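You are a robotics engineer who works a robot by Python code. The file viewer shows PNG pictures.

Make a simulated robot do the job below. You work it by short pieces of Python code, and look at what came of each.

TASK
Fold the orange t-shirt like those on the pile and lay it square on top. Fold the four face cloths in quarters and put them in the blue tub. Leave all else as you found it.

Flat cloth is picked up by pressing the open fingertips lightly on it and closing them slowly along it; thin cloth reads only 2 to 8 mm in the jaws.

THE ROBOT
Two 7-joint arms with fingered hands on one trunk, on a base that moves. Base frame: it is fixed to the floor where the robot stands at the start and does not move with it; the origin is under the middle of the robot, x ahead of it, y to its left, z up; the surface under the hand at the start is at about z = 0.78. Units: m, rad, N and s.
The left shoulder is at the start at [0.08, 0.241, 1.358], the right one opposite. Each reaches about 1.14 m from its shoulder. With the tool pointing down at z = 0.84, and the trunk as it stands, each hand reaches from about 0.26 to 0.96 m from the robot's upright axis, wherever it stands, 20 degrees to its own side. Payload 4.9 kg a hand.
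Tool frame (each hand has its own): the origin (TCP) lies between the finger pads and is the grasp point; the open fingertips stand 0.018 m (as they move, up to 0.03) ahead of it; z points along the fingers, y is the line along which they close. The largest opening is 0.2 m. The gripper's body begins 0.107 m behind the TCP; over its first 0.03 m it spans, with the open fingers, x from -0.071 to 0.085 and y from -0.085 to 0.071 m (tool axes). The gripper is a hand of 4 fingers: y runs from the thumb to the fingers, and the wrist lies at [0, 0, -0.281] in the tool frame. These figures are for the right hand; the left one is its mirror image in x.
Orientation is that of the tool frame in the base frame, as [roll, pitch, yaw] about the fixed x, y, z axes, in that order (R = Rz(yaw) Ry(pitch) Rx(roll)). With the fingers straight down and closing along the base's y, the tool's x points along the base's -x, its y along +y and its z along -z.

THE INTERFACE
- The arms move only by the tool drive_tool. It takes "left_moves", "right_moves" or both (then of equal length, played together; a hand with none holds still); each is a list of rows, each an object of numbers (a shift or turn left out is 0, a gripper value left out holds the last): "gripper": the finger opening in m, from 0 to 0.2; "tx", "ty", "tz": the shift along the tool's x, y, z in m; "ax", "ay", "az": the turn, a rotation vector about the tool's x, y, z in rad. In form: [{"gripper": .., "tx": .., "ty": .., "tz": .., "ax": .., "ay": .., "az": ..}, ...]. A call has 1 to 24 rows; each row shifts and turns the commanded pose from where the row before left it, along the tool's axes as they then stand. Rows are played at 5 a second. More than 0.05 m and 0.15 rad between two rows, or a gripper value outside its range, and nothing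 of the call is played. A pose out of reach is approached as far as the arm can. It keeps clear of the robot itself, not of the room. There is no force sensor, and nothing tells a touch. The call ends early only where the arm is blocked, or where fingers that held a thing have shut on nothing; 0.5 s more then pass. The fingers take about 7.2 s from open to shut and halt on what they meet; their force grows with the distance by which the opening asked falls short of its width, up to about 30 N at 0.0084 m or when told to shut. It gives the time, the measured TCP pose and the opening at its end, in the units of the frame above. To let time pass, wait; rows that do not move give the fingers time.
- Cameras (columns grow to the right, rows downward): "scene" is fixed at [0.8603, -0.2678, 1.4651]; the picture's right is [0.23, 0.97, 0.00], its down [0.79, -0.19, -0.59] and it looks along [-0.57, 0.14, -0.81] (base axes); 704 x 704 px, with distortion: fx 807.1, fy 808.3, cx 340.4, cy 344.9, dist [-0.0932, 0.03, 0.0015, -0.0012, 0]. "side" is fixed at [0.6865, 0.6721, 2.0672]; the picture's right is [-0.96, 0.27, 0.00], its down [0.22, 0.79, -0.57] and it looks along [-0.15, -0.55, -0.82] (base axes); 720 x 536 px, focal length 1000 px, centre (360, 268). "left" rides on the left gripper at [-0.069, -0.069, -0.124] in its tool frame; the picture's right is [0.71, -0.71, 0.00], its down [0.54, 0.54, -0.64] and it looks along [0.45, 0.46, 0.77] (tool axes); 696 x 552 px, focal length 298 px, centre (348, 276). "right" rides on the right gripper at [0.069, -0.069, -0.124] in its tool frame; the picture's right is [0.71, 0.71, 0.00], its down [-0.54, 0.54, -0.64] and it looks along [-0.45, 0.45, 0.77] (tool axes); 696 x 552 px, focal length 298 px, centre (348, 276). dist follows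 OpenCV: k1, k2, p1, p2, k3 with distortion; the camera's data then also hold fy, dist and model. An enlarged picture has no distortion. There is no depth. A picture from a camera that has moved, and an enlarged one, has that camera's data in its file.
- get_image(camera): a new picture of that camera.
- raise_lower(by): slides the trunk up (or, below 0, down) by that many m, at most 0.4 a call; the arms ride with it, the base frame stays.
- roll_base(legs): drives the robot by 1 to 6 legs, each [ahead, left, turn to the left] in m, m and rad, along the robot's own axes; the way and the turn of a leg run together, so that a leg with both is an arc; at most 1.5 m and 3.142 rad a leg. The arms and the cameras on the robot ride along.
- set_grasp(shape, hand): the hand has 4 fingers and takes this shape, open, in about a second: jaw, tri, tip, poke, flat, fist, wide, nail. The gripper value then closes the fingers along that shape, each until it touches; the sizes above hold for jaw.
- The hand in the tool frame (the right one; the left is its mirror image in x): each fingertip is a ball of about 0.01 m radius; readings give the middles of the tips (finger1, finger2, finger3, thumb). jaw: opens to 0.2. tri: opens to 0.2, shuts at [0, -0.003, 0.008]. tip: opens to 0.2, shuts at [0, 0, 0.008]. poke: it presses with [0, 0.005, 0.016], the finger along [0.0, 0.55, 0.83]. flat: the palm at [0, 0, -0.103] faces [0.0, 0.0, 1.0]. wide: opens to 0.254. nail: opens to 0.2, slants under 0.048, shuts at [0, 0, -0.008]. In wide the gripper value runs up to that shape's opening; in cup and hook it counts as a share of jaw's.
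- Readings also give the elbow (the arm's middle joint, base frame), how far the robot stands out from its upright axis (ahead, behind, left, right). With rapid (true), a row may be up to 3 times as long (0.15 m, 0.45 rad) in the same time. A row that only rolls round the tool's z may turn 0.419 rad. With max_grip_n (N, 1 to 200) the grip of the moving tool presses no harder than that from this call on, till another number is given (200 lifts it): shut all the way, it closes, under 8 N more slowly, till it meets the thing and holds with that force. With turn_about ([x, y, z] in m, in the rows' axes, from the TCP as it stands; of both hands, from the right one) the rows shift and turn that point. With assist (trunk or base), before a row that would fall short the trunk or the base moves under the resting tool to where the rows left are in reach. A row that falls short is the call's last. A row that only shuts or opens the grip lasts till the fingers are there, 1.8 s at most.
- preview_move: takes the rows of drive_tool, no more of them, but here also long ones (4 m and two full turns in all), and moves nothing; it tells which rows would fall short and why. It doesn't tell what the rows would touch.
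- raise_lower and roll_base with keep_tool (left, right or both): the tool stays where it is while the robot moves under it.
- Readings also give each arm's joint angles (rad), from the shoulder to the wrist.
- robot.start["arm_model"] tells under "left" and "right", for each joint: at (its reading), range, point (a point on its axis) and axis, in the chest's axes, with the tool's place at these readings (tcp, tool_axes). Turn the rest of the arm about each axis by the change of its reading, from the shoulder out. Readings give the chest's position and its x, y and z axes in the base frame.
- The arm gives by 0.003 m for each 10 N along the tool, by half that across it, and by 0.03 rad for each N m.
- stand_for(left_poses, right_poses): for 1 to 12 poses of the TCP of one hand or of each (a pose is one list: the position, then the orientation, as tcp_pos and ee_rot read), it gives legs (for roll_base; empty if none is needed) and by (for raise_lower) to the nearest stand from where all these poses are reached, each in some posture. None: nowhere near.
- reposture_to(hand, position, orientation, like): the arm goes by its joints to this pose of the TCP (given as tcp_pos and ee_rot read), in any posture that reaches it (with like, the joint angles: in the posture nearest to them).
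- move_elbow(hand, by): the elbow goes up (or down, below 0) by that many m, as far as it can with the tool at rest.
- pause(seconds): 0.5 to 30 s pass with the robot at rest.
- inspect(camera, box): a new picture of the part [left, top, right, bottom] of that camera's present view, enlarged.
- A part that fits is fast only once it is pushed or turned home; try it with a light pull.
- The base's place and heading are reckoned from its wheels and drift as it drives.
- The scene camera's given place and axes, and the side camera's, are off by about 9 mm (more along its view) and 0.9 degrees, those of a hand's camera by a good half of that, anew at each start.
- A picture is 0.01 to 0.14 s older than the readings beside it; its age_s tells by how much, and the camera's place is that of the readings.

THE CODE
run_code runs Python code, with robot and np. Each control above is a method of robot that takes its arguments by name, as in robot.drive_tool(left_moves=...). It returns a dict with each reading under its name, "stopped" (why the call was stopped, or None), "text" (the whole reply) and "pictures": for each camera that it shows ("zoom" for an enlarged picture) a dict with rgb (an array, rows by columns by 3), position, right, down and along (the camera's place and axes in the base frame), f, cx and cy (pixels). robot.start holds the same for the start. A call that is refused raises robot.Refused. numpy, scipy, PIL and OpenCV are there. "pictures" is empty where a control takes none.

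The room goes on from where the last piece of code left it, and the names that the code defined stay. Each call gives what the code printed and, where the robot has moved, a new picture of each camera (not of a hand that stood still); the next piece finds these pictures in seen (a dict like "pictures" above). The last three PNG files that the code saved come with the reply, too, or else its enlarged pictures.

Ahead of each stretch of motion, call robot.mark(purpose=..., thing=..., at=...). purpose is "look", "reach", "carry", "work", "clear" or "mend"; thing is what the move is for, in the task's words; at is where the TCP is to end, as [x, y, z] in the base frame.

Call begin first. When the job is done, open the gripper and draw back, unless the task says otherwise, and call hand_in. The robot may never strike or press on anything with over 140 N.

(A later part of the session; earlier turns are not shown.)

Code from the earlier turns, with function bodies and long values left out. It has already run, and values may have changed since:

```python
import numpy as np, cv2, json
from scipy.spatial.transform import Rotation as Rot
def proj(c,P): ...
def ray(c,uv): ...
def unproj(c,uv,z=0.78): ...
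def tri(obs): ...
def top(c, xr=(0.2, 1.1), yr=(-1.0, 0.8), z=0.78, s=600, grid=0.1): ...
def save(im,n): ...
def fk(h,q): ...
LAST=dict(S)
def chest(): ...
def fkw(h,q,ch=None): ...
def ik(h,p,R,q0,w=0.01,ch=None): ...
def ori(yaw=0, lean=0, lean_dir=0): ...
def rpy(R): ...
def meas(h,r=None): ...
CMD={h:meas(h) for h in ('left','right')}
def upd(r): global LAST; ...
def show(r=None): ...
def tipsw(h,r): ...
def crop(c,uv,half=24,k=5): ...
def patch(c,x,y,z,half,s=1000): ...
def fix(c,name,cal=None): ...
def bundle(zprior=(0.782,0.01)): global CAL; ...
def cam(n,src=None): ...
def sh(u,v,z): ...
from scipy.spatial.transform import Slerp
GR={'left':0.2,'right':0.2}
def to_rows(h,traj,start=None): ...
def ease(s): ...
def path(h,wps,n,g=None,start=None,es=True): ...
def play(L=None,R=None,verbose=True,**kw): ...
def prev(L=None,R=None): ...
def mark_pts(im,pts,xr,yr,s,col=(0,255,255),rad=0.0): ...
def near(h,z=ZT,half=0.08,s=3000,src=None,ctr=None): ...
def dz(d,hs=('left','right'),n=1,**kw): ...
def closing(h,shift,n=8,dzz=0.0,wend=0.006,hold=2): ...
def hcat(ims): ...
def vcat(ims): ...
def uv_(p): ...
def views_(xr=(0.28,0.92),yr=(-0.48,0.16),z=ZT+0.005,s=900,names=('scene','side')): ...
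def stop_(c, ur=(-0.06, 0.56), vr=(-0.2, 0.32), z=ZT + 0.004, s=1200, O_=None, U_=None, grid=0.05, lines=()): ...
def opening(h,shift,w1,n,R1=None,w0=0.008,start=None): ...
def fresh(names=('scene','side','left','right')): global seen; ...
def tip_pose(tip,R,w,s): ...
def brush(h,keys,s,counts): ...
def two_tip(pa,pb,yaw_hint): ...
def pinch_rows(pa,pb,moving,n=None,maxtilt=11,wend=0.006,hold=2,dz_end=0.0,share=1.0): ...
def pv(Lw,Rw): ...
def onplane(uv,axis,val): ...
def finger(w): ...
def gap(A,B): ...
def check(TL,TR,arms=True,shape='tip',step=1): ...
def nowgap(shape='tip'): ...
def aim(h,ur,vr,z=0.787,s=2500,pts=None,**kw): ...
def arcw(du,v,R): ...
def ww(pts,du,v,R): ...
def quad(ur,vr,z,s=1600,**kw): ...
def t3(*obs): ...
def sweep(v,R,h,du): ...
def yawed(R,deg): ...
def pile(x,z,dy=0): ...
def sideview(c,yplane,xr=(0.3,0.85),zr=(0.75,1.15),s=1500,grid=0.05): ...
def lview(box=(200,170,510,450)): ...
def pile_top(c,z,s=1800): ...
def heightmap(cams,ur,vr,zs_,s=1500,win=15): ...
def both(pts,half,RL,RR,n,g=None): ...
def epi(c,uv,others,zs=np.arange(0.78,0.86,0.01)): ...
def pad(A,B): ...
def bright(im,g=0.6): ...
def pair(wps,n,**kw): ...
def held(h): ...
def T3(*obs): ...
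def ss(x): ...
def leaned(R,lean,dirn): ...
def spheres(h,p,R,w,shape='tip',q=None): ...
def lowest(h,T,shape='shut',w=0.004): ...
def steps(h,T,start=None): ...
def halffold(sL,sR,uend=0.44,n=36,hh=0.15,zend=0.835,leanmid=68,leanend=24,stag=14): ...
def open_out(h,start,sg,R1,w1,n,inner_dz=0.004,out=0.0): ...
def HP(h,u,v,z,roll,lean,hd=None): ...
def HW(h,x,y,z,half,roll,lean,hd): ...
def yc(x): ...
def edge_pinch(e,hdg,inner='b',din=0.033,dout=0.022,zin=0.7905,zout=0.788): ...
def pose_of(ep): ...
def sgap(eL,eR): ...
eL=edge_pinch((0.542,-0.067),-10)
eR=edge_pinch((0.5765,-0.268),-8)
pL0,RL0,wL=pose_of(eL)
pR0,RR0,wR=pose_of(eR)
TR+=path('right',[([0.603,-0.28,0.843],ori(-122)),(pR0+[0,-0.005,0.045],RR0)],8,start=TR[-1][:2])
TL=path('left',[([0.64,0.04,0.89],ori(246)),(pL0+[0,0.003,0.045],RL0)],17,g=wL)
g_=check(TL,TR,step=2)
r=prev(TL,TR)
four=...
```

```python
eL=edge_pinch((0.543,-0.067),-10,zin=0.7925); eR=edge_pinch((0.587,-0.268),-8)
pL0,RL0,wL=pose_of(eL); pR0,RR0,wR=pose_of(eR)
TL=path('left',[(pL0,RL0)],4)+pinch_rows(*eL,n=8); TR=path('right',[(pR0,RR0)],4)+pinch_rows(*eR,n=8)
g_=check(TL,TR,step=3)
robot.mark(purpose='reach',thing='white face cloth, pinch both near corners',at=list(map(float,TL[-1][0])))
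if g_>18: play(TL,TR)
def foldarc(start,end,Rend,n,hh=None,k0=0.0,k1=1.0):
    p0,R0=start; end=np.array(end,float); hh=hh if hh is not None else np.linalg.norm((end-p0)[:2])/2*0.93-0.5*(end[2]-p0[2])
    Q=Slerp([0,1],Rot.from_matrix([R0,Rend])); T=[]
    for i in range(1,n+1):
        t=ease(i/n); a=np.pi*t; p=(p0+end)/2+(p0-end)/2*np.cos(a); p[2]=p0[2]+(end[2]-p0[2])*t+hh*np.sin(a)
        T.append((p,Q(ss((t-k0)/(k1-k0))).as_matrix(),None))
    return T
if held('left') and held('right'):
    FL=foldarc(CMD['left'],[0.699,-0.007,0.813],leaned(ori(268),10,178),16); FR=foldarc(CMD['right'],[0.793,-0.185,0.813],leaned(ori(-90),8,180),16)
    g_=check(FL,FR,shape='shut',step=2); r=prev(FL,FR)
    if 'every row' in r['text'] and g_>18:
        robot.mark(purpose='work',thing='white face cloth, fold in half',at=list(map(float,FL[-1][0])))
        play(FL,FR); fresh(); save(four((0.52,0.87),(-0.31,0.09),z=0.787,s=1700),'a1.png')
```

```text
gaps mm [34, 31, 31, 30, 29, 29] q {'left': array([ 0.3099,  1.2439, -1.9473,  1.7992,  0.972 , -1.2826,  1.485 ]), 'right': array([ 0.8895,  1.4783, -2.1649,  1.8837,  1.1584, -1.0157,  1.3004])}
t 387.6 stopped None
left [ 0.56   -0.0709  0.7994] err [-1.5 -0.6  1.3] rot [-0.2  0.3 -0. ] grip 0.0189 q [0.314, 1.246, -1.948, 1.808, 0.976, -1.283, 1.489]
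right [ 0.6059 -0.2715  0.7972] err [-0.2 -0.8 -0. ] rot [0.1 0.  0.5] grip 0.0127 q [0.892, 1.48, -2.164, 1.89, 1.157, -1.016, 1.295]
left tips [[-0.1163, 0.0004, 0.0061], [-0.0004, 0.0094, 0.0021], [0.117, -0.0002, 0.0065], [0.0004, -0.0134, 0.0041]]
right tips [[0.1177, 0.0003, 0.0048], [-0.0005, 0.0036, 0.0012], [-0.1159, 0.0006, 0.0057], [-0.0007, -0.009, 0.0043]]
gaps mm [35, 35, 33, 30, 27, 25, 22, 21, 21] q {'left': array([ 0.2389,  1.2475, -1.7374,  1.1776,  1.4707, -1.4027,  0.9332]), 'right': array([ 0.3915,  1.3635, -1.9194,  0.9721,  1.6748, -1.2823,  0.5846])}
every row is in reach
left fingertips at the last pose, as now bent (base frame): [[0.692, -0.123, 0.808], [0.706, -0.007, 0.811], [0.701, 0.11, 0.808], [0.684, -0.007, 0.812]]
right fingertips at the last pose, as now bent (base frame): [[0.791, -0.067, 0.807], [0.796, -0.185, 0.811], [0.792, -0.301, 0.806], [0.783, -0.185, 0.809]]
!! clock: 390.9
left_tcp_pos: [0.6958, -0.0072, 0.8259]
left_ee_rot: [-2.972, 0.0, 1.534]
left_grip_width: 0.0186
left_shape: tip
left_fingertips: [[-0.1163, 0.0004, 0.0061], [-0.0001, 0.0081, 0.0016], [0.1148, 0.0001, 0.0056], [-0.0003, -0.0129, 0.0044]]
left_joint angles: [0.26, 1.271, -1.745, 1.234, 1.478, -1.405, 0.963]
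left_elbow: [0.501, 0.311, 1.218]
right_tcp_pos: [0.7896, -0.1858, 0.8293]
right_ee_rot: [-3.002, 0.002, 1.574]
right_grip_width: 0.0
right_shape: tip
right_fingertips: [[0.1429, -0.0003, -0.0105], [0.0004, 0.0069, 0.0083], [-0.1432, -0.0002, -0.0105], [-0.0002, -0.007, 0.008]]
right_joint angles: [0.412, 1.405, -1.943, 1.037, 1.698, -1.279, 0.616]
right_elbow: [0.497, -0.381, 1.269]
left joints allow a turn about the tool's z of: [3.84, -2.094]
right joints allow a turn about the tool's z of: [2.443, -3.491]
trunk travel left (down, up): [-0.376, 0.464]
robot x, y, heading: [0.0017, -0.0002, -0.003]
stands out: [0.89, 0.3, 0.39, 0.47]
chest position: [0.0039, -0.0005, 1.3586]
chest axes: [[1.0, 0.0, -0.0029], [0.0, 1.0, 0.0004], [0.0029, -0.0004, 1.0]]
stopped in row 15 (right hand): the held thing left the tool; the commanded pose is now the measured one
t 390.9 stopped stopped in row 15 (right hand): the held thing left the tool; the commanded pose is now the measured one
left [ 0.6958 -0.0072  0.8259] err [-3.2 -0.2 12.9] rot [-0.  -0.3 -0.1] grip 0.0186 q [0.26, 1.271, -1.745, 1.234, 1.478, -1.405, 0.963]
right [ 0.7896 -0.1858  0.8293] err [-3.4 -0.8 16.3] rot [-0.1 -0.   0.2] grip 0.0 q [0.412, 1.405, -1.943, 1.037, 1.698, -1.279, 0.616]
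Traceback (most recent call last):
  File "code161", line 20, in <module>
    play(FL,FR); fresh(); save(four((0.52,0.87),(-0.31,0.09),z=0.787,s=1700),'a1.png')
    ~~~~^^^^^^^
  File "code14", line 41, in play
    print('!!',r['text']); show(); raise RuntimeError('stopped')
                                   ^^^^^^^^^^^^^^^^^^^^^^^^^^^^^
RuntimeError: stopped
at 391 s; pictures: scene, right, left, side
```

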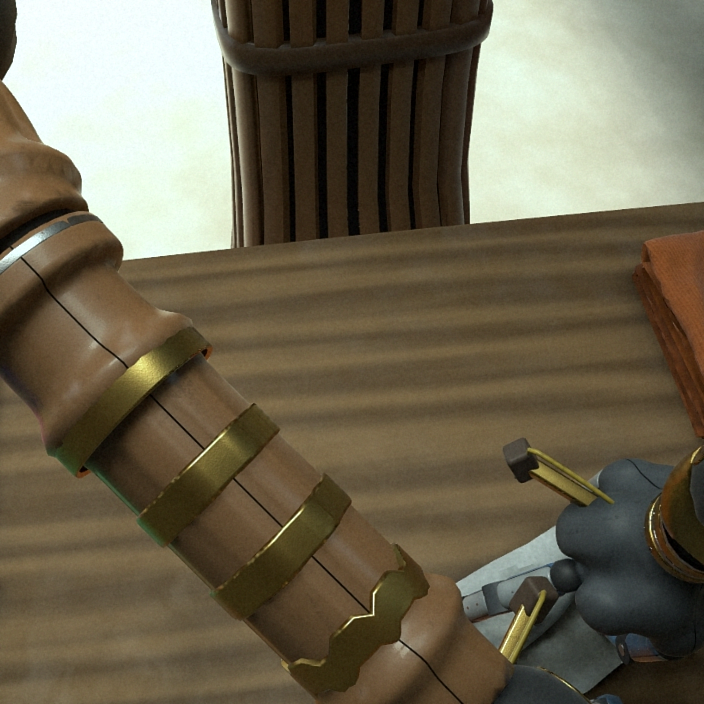

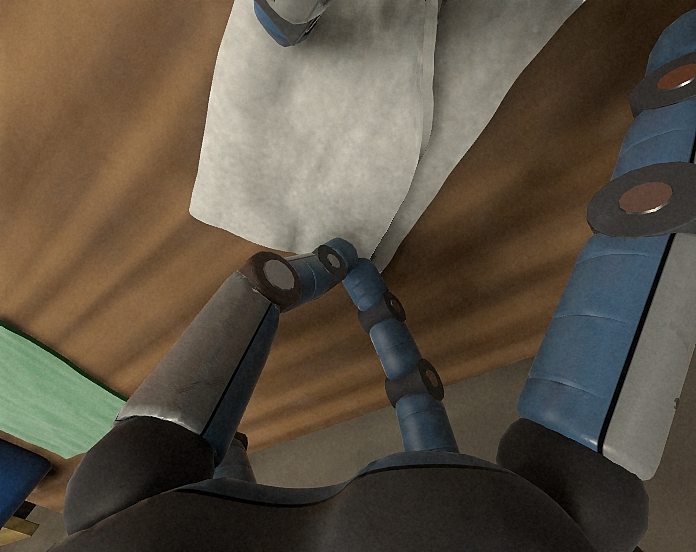

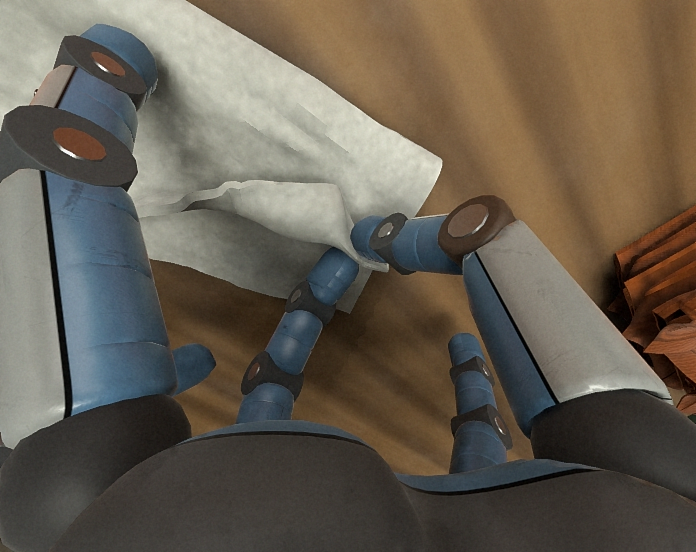

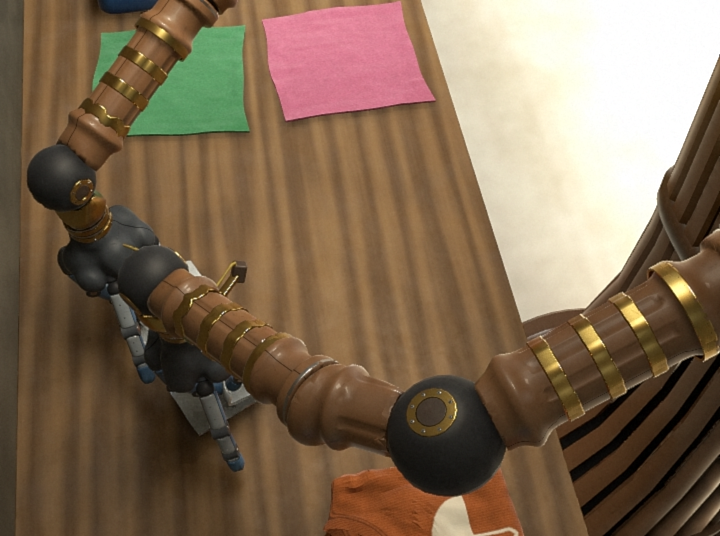

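```python
CMD['left']=meas('left'); CMD['right']=meas('right')
print(CMD, GR)
fresh()
im=four((0.5,0.95),(-0.35,0.12),0.785,1100)
save(im,'a1.png')
```

```text
{'left': (array([ 0.6958, -0.0072,  0.8259]), array([[ 0.0368,  0.985 , -0.1687],
       [ 0.9993, -0.0363,  0.0062],
       [ 0.    , -0.1688, -0.9857]])), 'right': (array([ 0.7896, -0.1858,  0.8293]), array([[-0.0032,  0.9903, -0.1391],
       [ 1.    ,  0.0029, -0.0024],
       [-0.002 , -0.1391, -0.9903]]))} {'left': np.float64(0.0), 'right': np.float64(0.0)}
at 391 s; pictures: a1.png
```

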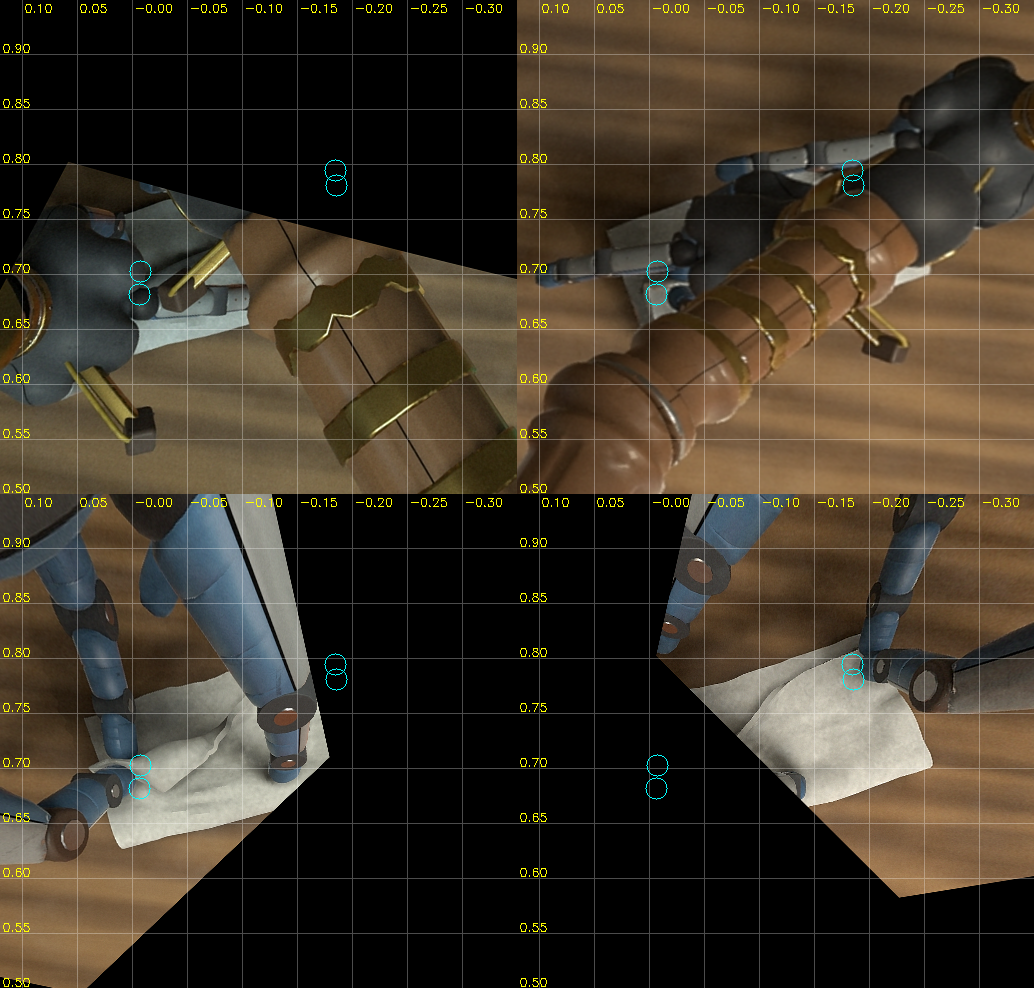

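```python
save(hcat([cam('left')['rgb'],cam('right')['rgb']]),'a1.png')
save(hcat([cam('scene')['rgb'],cam('side')['rgb']]),'a2.png')
```

```text
at 391 s; pictures: a1.png, a2.png
```

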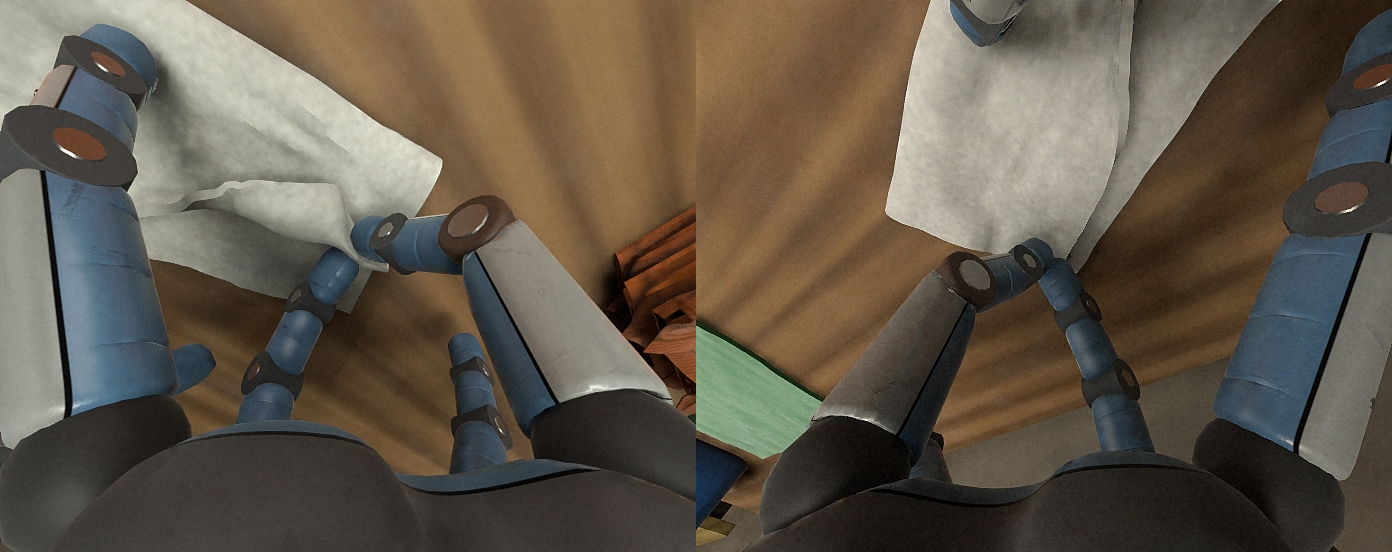

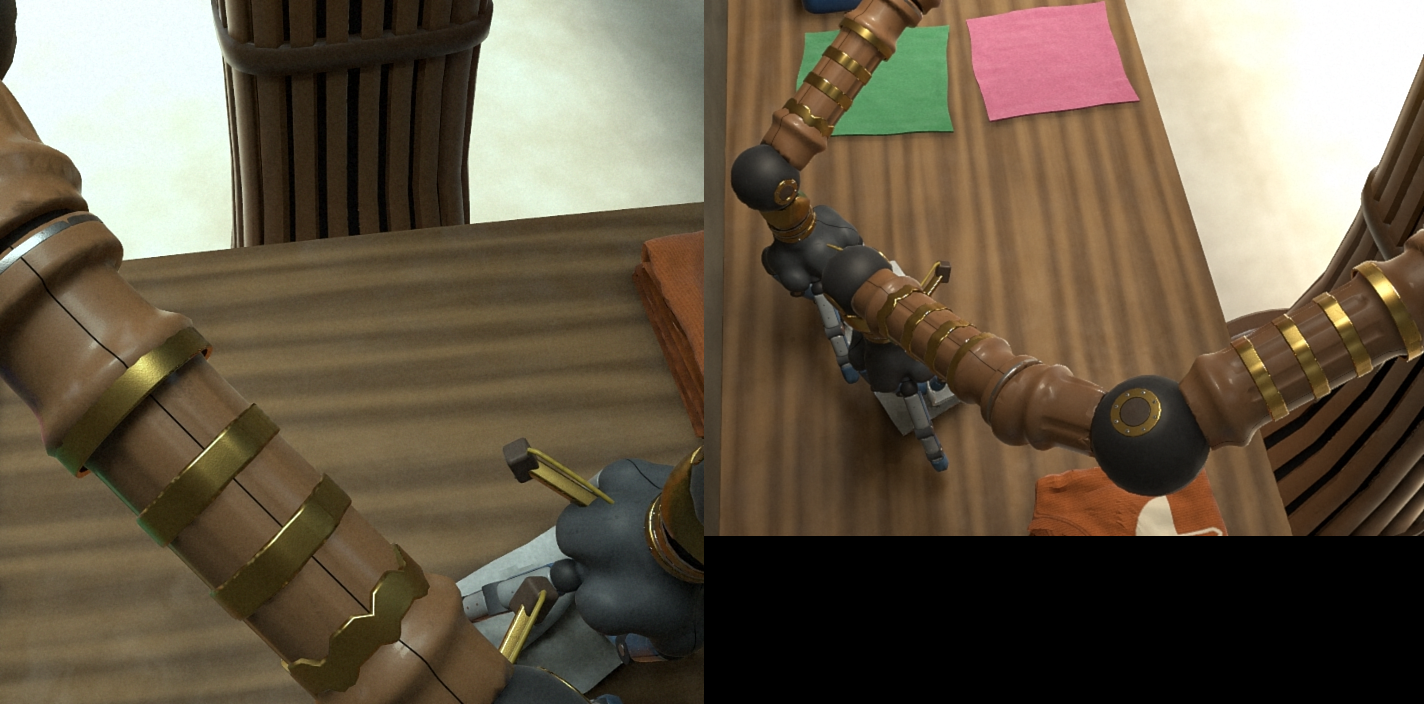

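```python
z1=robot.inspect(camera='left',box=[130,130,460,360])['pictures']['zoom']
z2=robot.inspect(camera='right',box=[150,0,620,330])['pictures']['zoom']
print(z1['rgb'].shape,z2['rgb'].shape)
save(z1['rgb'],'a1.png'); save(z2['rgb'],'a2.png')
print(LAST['left_fingertips'],LAST['left_grip_width'],LAST['left_joint angles'],LAST['right_joint angles'])
```

```text
(552, 696, 3) (552, 696, 3)
[[-0.1163, 0.0004, 0.0061], [-0.0001, 0.0081, 0.0016], [0.1148, 0.0001, 0.0056], [-0.0003, -0.0129, 0.0044]] 0.0186 [0.26, 1.271, -1.745, 1.234, 1.478, -1.405, 0.963] [0.412, 1.405, -1.943, 1.037, 1.698, -1.279, 0.616]
at 391 s; pictures: a1.png, a2.png
```

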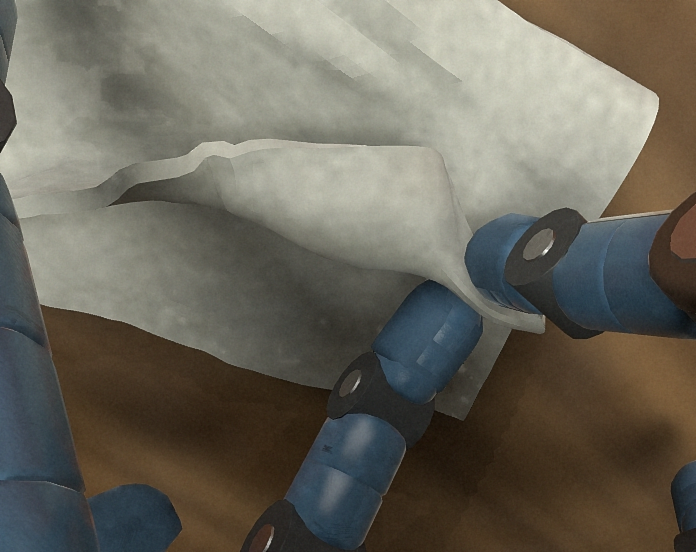

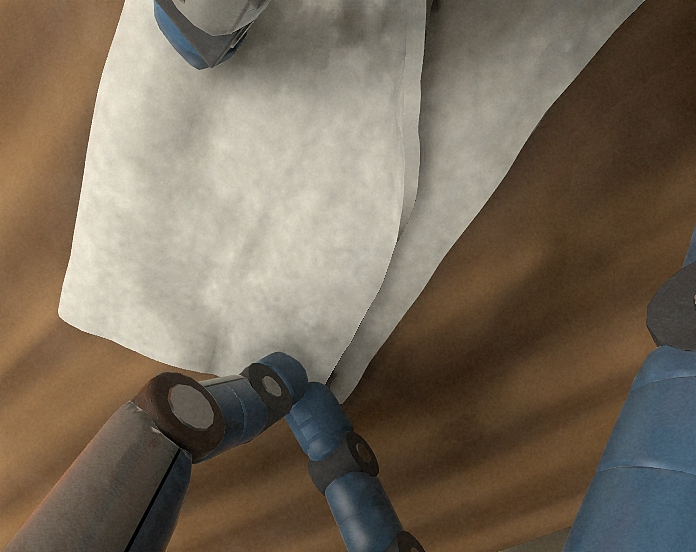

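```python
R0=CMD['left'][1]
Ra=ori(274,4,180); Rb=ori(280,0,0)
TL=brush('left',[((0.693,-0.006,0.804),Ra,0.004),((0.700,-0.003,0.801),Rb,0.035),((0.742,0.011,0.801),Rb,0.045),((0.752,0.018,0.87),Rb,0.045)],-1,[2,4,4,3])
TR=path('right',[((0.785,-0.235,0.875),ori(-80,4,180)),((0.775,-0.275,0.90),ori(-55))],len(TL),g=0.042)
print(len(TL),steps('left',TL),steps('right',TR)); print(lowest('left',TL,'tip',0.04))
check(TL,TR,step=2); prev(TL,TR)
for t in TL: print(t[0].round(3),t[2])
```

```text
13 (np.float64(0.033), np.float64(0.073)) (np.float64(0.017), np.float64(0.064))
[0.794, 0.791, 0.791, 0.79, 0.79, 0.791, 0.791, 0.791, 0.791, 0.791, 0.801, 0.827, 0.86]
gaps mm [27, 30, 1, 18, 46, 68, 102] q {'left': array([ 0.2775,  1.3448, -1.7064,  1.1752,  1.4089, -1.3614,  1.105 ]), 'right': array([ 0.683 ,  1.5349, -1.9344,  1.3796,  1.6053, -1.2054,  0.0861])}
every row is in reach
left fingertips at the last pose, as now bent (base frame): [[0.804, -0.09, 0.872], [0.792, 0.025, 0.876], [0.764, 0.137, 0.872], [0.771, 0.022, 0.873]]
right fingertips at the last pose, as now bent (base frame): [[0.693, -0.158, 0.911], [0.781, -0.271, 0.892], [0.857, -0.392, 0.911], [0.769, -0.279, 0.892]]
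[ 0.702 -0.006  0.816] None
[ 0.705 -0.005  0.811] None
[ 0.711 -0.004  0.81 ] 0.012
[ 0.716 -0.002  0.809] 0.019500000000000003
[ 0.721 -0.001  0.809] 0.027250000000000003
[0.727 0.002 0.809] 0.035
[0.736 0.004 0.809] 0.037500000000000006
[0.75  0.008 0.809] 0.04
[0.764 0.013 0.809] 0.042499999999999996
[0.774 0.017 0.809] 0.045
[0.779 0.019 0.82 ] 0.045
[0.782 0.022 0.846] 0.045
[0.784 0.024 0.878] 0.045
at 391 s; pictures: scene, side
```

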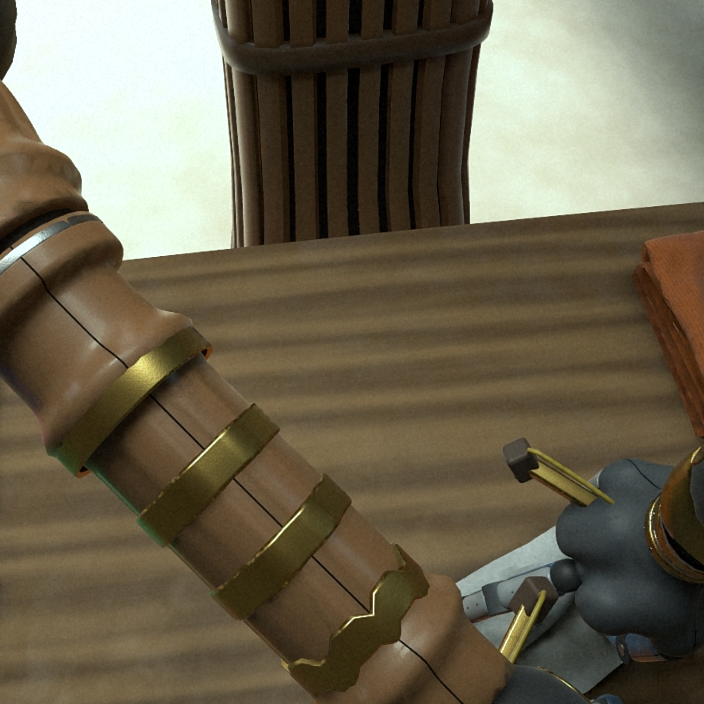

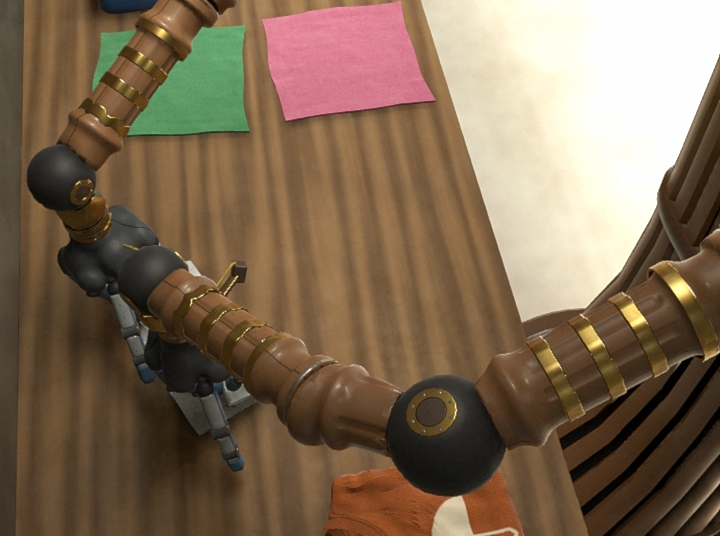

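```python
TR=path('right',[((0.795,-0.255,0.875),ori(-82,4,180)),((0.78,-0.29,0.90),ori(-55))],7,g=0.042)
TR=TR+[(TR[-1][0],TR[-1][1],0.042)]*(len(TL)-7)
print(steps('right',TR))
g=check(TL,TR,step=1); r=prev(TL,TR)
if g>15 and 'every row' in r['text']:
    robot.mark(purpose='work',thing='white face cloth',at=[0.774,0.017,0.809])
    play(TL,TR)
    fresh()
    save(four((0.55,0.9),(-0.33,0.12),0.786,1150),'a1.png')
```

```text
(np.float64(0.037), np.float64(0.134))
gaps mm [40, 41, 28, 27, 43, 63, 70, 73, 77, 82, 88, 102, 105] q {'left': array([ 0.2774,  1.3451, -1.7069,  1.1752,  1.4095, -1.361 ,  1.1051]), 'right': array([ 0.6936,  1.5319, -1.932 ,  1.3556,  1.6108, -1.2081,  0.051 ])}
every row is in reach
left fingertips at the last pose, as now bent (base frame): [[0.804, -0.09, 0.872], [0.792, 0.025, 0.876], [0.764, 0.137, 0.872], [0.771, 0.022, 0.873]]
right fingertips at the last pose, as now bent (base frame): [[0.698, -0.173, 0.911], [0.786, -0.286, 0.892], [0.862, -0.407, 0.911], [0.774, -0.294, 0.892]]
t 394.0 stopped None
left [0.7842 0.0238 0.8782] err [0.2 0.2 0.2] rot [-0.3  0.  -0. ] grip 0.0431 q [0.288, 1.34, -1.698, 1.187, 1.401, -1.363, 1.107]
right [ 0.78   -0.2904  0.8996] err [ 0.  -0.4 -0.4] rot [ 0.1 -0.1 -0.1] grip 0.0415 q [0.696, 1.532, -1.929, 1.365, 1.604, -1.208, 0.059]
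left tips [[-0.1463, 0.0011, -0.0117], [-0.0003, 0.0324, 0.0093], [0.1458, 0.0001, -0.0126], [0.0004, -0.032, 0.009]]
right tips [[0.147, -0.0004, -0.0133], [-0.0002, 0.0309, 0.0083], [-0.1464, 0.0001, -0.0136], [0.0, -0.0306, 0.0076]]
at 394 s; pictures: scene, right, left, side, a1.png
```

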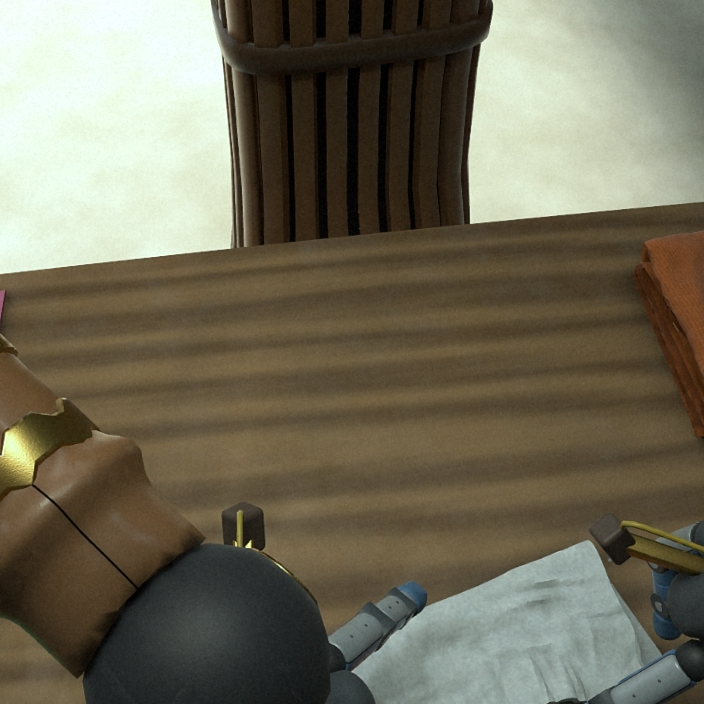

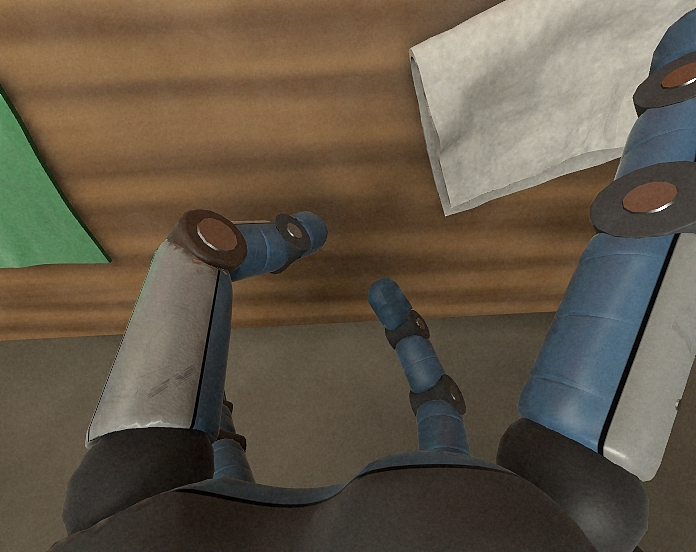

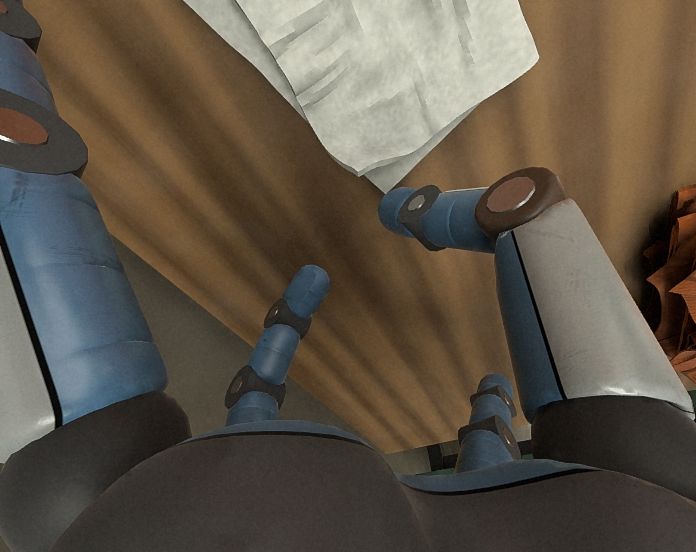

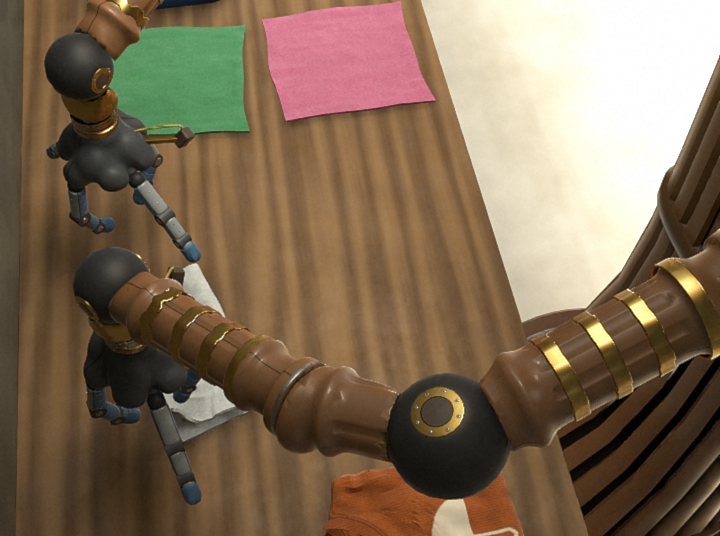

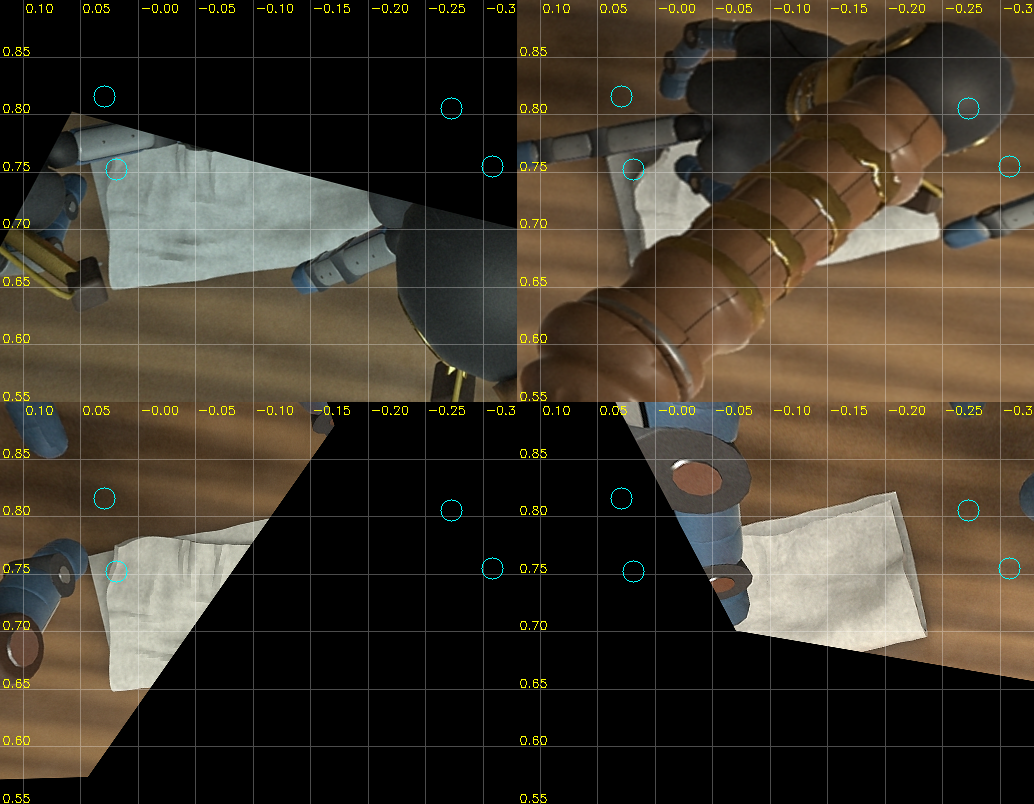

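```python
z1=robot.inspect(camera='left',box=[250,40,520,230])['pictures']['zoom']
z2=robot.inspect(camera='side',box=[130,350,270,460])['pictures']['zoom']
z3=robot.inspect(camera='right',box=[380,20,630,230])['pictures']['zoom']
save(z1['rgb'],'a1.png'); save(z2['rgb'],'a2.png'); save(z3['rgb'],'a3.png')
```

```text
at 394 s; pictures: a1.png, a2.png, a3.png
```

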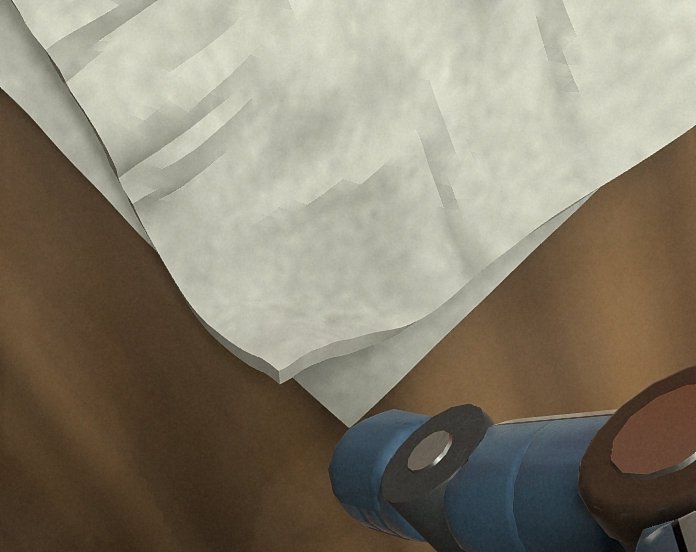

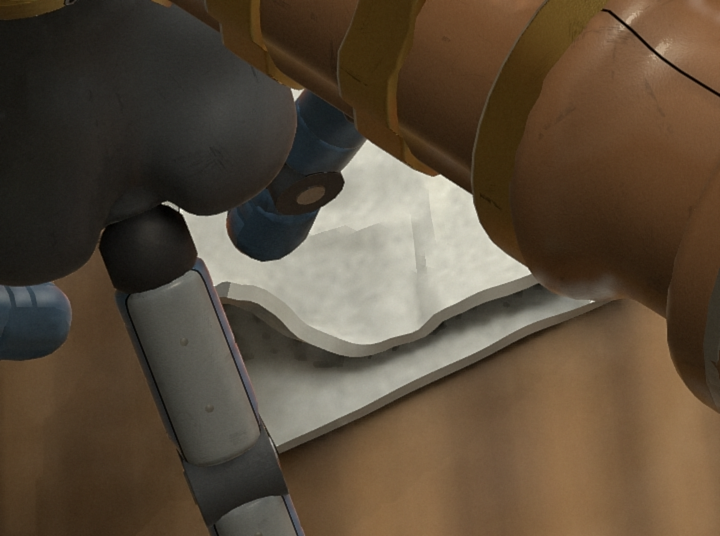

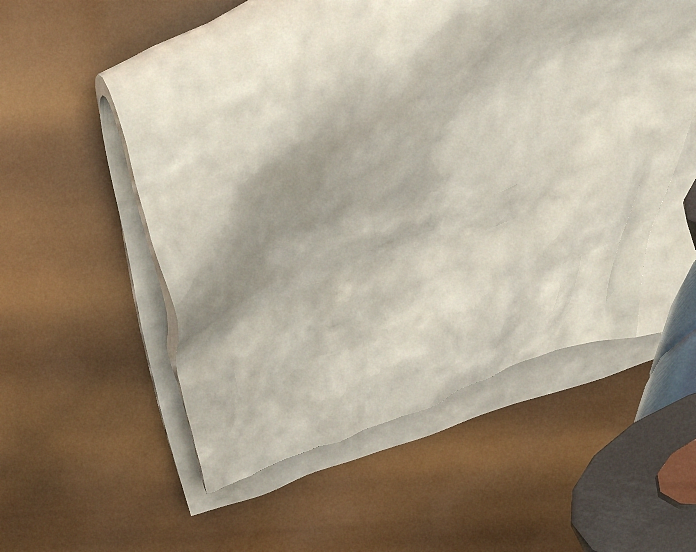

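```python
cR=cam('right'); cL=cam('left')
zc=fix(z3,'right')
pB=unproj(zc,np.array([191,515.]),0.783); pF=unproj(zc,np.array([100,95.]),0.785); pA=unproj(zc,np.array([206,492.]),0.787)
zl=fix(z1,'left'); pD=unproj(zl,np.array([349,427.]),0.783); pG=unproj(cL,np.array([539,58.]),0.786)
print(pB.round(4),pF.round(4),pA.round(4),pD.round(4),pG.round(4))
eR_=(pB+pF)[:2]/2; eL_=(pD+pG)[:2]/2; d=eL_-eR_; hd=np.degrees(np.arctan2(d[1],d[0])); print(eR_,eL_,hd,np.linalg.norm(d))
ep=edge_pinch(eR_,hd,'b',din=0.044,dout=0.02,zin=0.7930,zout=0.788)
p,R,w=pose_of(ep); print(p,w,rpy(R))
TR=path('right',[(p+[0.003,-0.012,0.045],R),(p+[0,0,0.012],R),(p,R)],14,g=w)
TL=path('left',[((0.72,0.12,0.95),ori(275)),((0.56,0.25,0.98),ori(270))],14)
print(steps('left',TL),steps('right',TR))
PR=pinch_rows(*ep)
g=check(TL,TR,step=2); r=prev(TL,TR)
```

```text
[ 0.824  -0.2081  0.783 ] [ 0.7003 -0.2357  0.785 ] [ 0.8136 -0.2046  0.787 ] [0.766  0.0447 0.783 ] [0.6483 0.0223 0.786 ]
[ 0.7622 -0.2219] [0.7071 0.0335] 102.1567074505248 0.26124402152250814
[ 0.7598 -0.2108  0.7985] 0.04419501538281613 [3.0636260197582503, 0.0, -2.9294180823764098]
(np.float64(0.031), np.float64(0.019)) (np.float64(0.026), np.float64(0.122))
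gaps mm [109, 129, 165, 196, 229, 265, 291, 306] q {'left': array([ 1.0268,  1.4916, -1.7542,  2.1361,  1.4033, -1.4596,  1.1262]), 'right': array([ 0.6041,  1.3714, -1.9612,  1.2889,  1.5507, -1.1045, -1.0704])}
every row is in reach
left fingertips at the last pose, as now bent (base frame): [[0.56, 0.104, 0.993], [0.592, 0.25, 0.971], [0.56, 0.396, 0.993], [0.528, 0.25, 0.972]]
right fingertips at the last pose, as now bent (base frame): [[0.617, -0.242, 0.811], [0.753, -0.18, 0.793], [0.903, -0.181, 0.813], [0.766, -0.24, 0.788]]
at 394 s; pictures: scene, side
```

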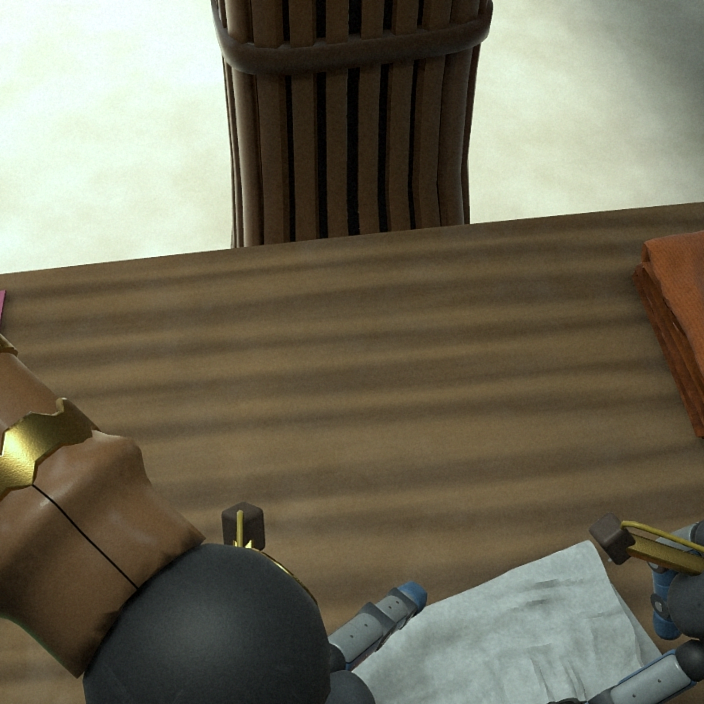

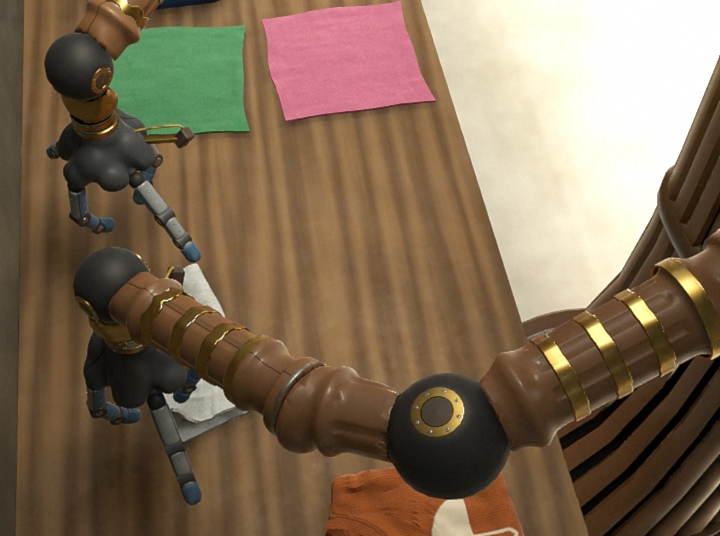

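```python
robot.mark(purpose='reach',thing='white face cloth',at=p.round(3).tolist())
play(TL,TR,verbose=False)
play(None,PR)
fresh()
print(held('right'))
z1=robot.inspect(camera='right',box=[220,120,500,340])['pictures']['zoom']
save(z1['rgb'],'a1.png')
```

```text
t 400.1 stopped None
left [0.5598 0.2508 0.9801] err [-0.2  0.8  0.1] rot [0.1 0.2 0.1] grip 0.0431 q [1.028, 1.503, -1.765, 2.136, 1.408, -1.447, 1.127]
right [ 0.7566 -0.1933  0.8012] err [ 0.7 -0.5  2.9] rot [-0.3  0.  -0.1] grip 0.0155 q [0.63, 1.33, -1.906, 1.276, 1.607, -1.101, -1.141]
right tips [[0.1167, -0.001, 0.005], [0.0005, 0.0088, 0.0029], [-0.116, 0.0, 0.0062], [-0.0003, -0.0131, 0.0066]]
True
at 400 s; pictures: scene, right, left, side, a1.png
```

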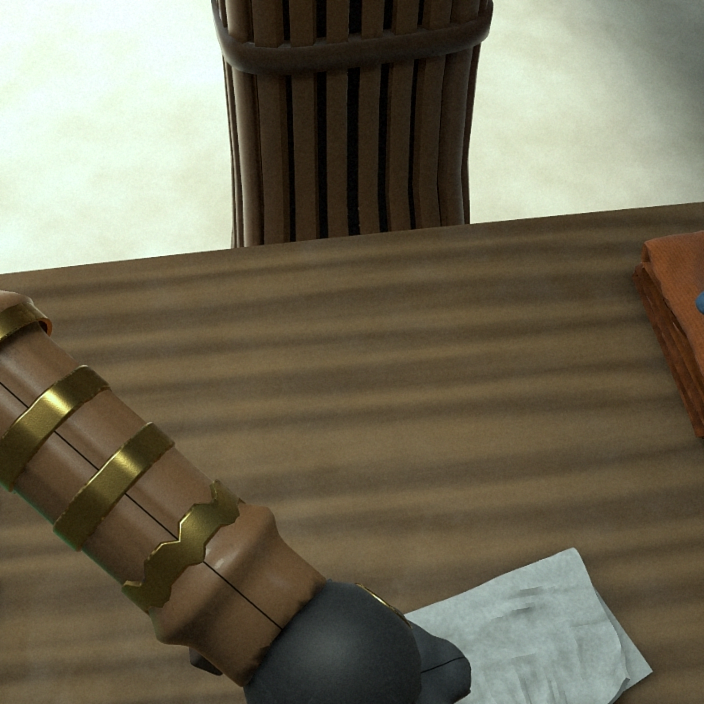

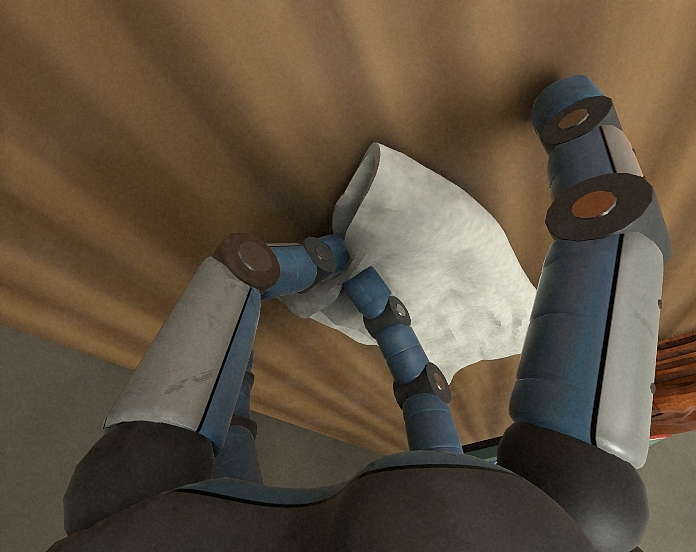

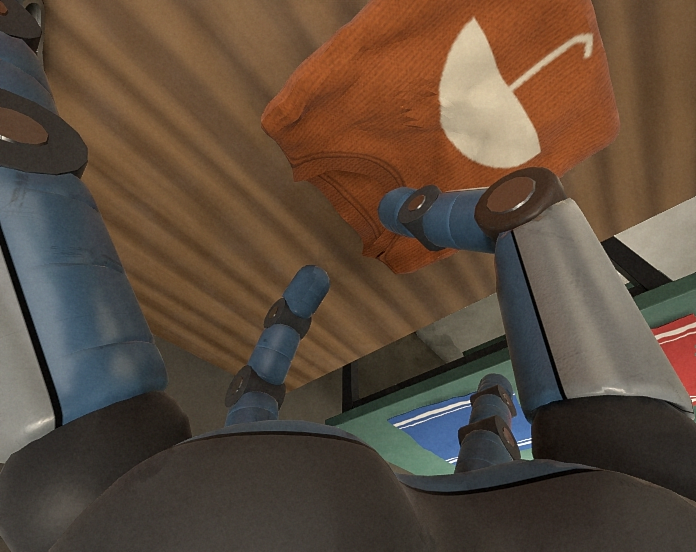

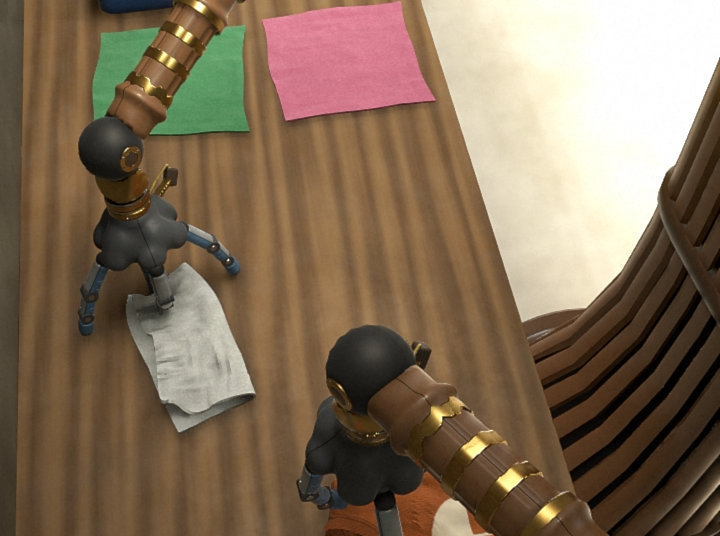

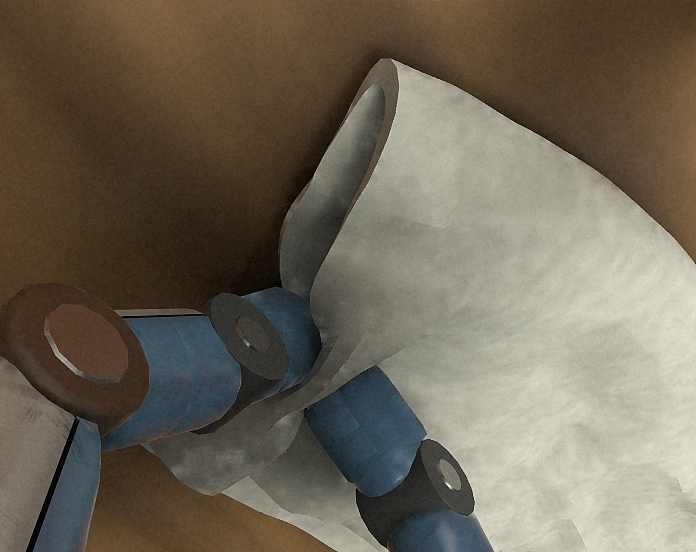

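```python
z2=robot.inspect(camera='side',box=[100,240,290,440])['pictures']['zoom']
z3=robot.inspect(camera='right',box=[270,200,410,340])['pictures']['zoom']
save(z2['rgb'],'a1.png'); save(z3['rgb'],'a2.png')
save(four((0.55,0.9),(-0.33,0.12),0.786,1150),'a3.png')
```

```text
at 400 s; pictures: a1.png, a2.png, a3.png
```

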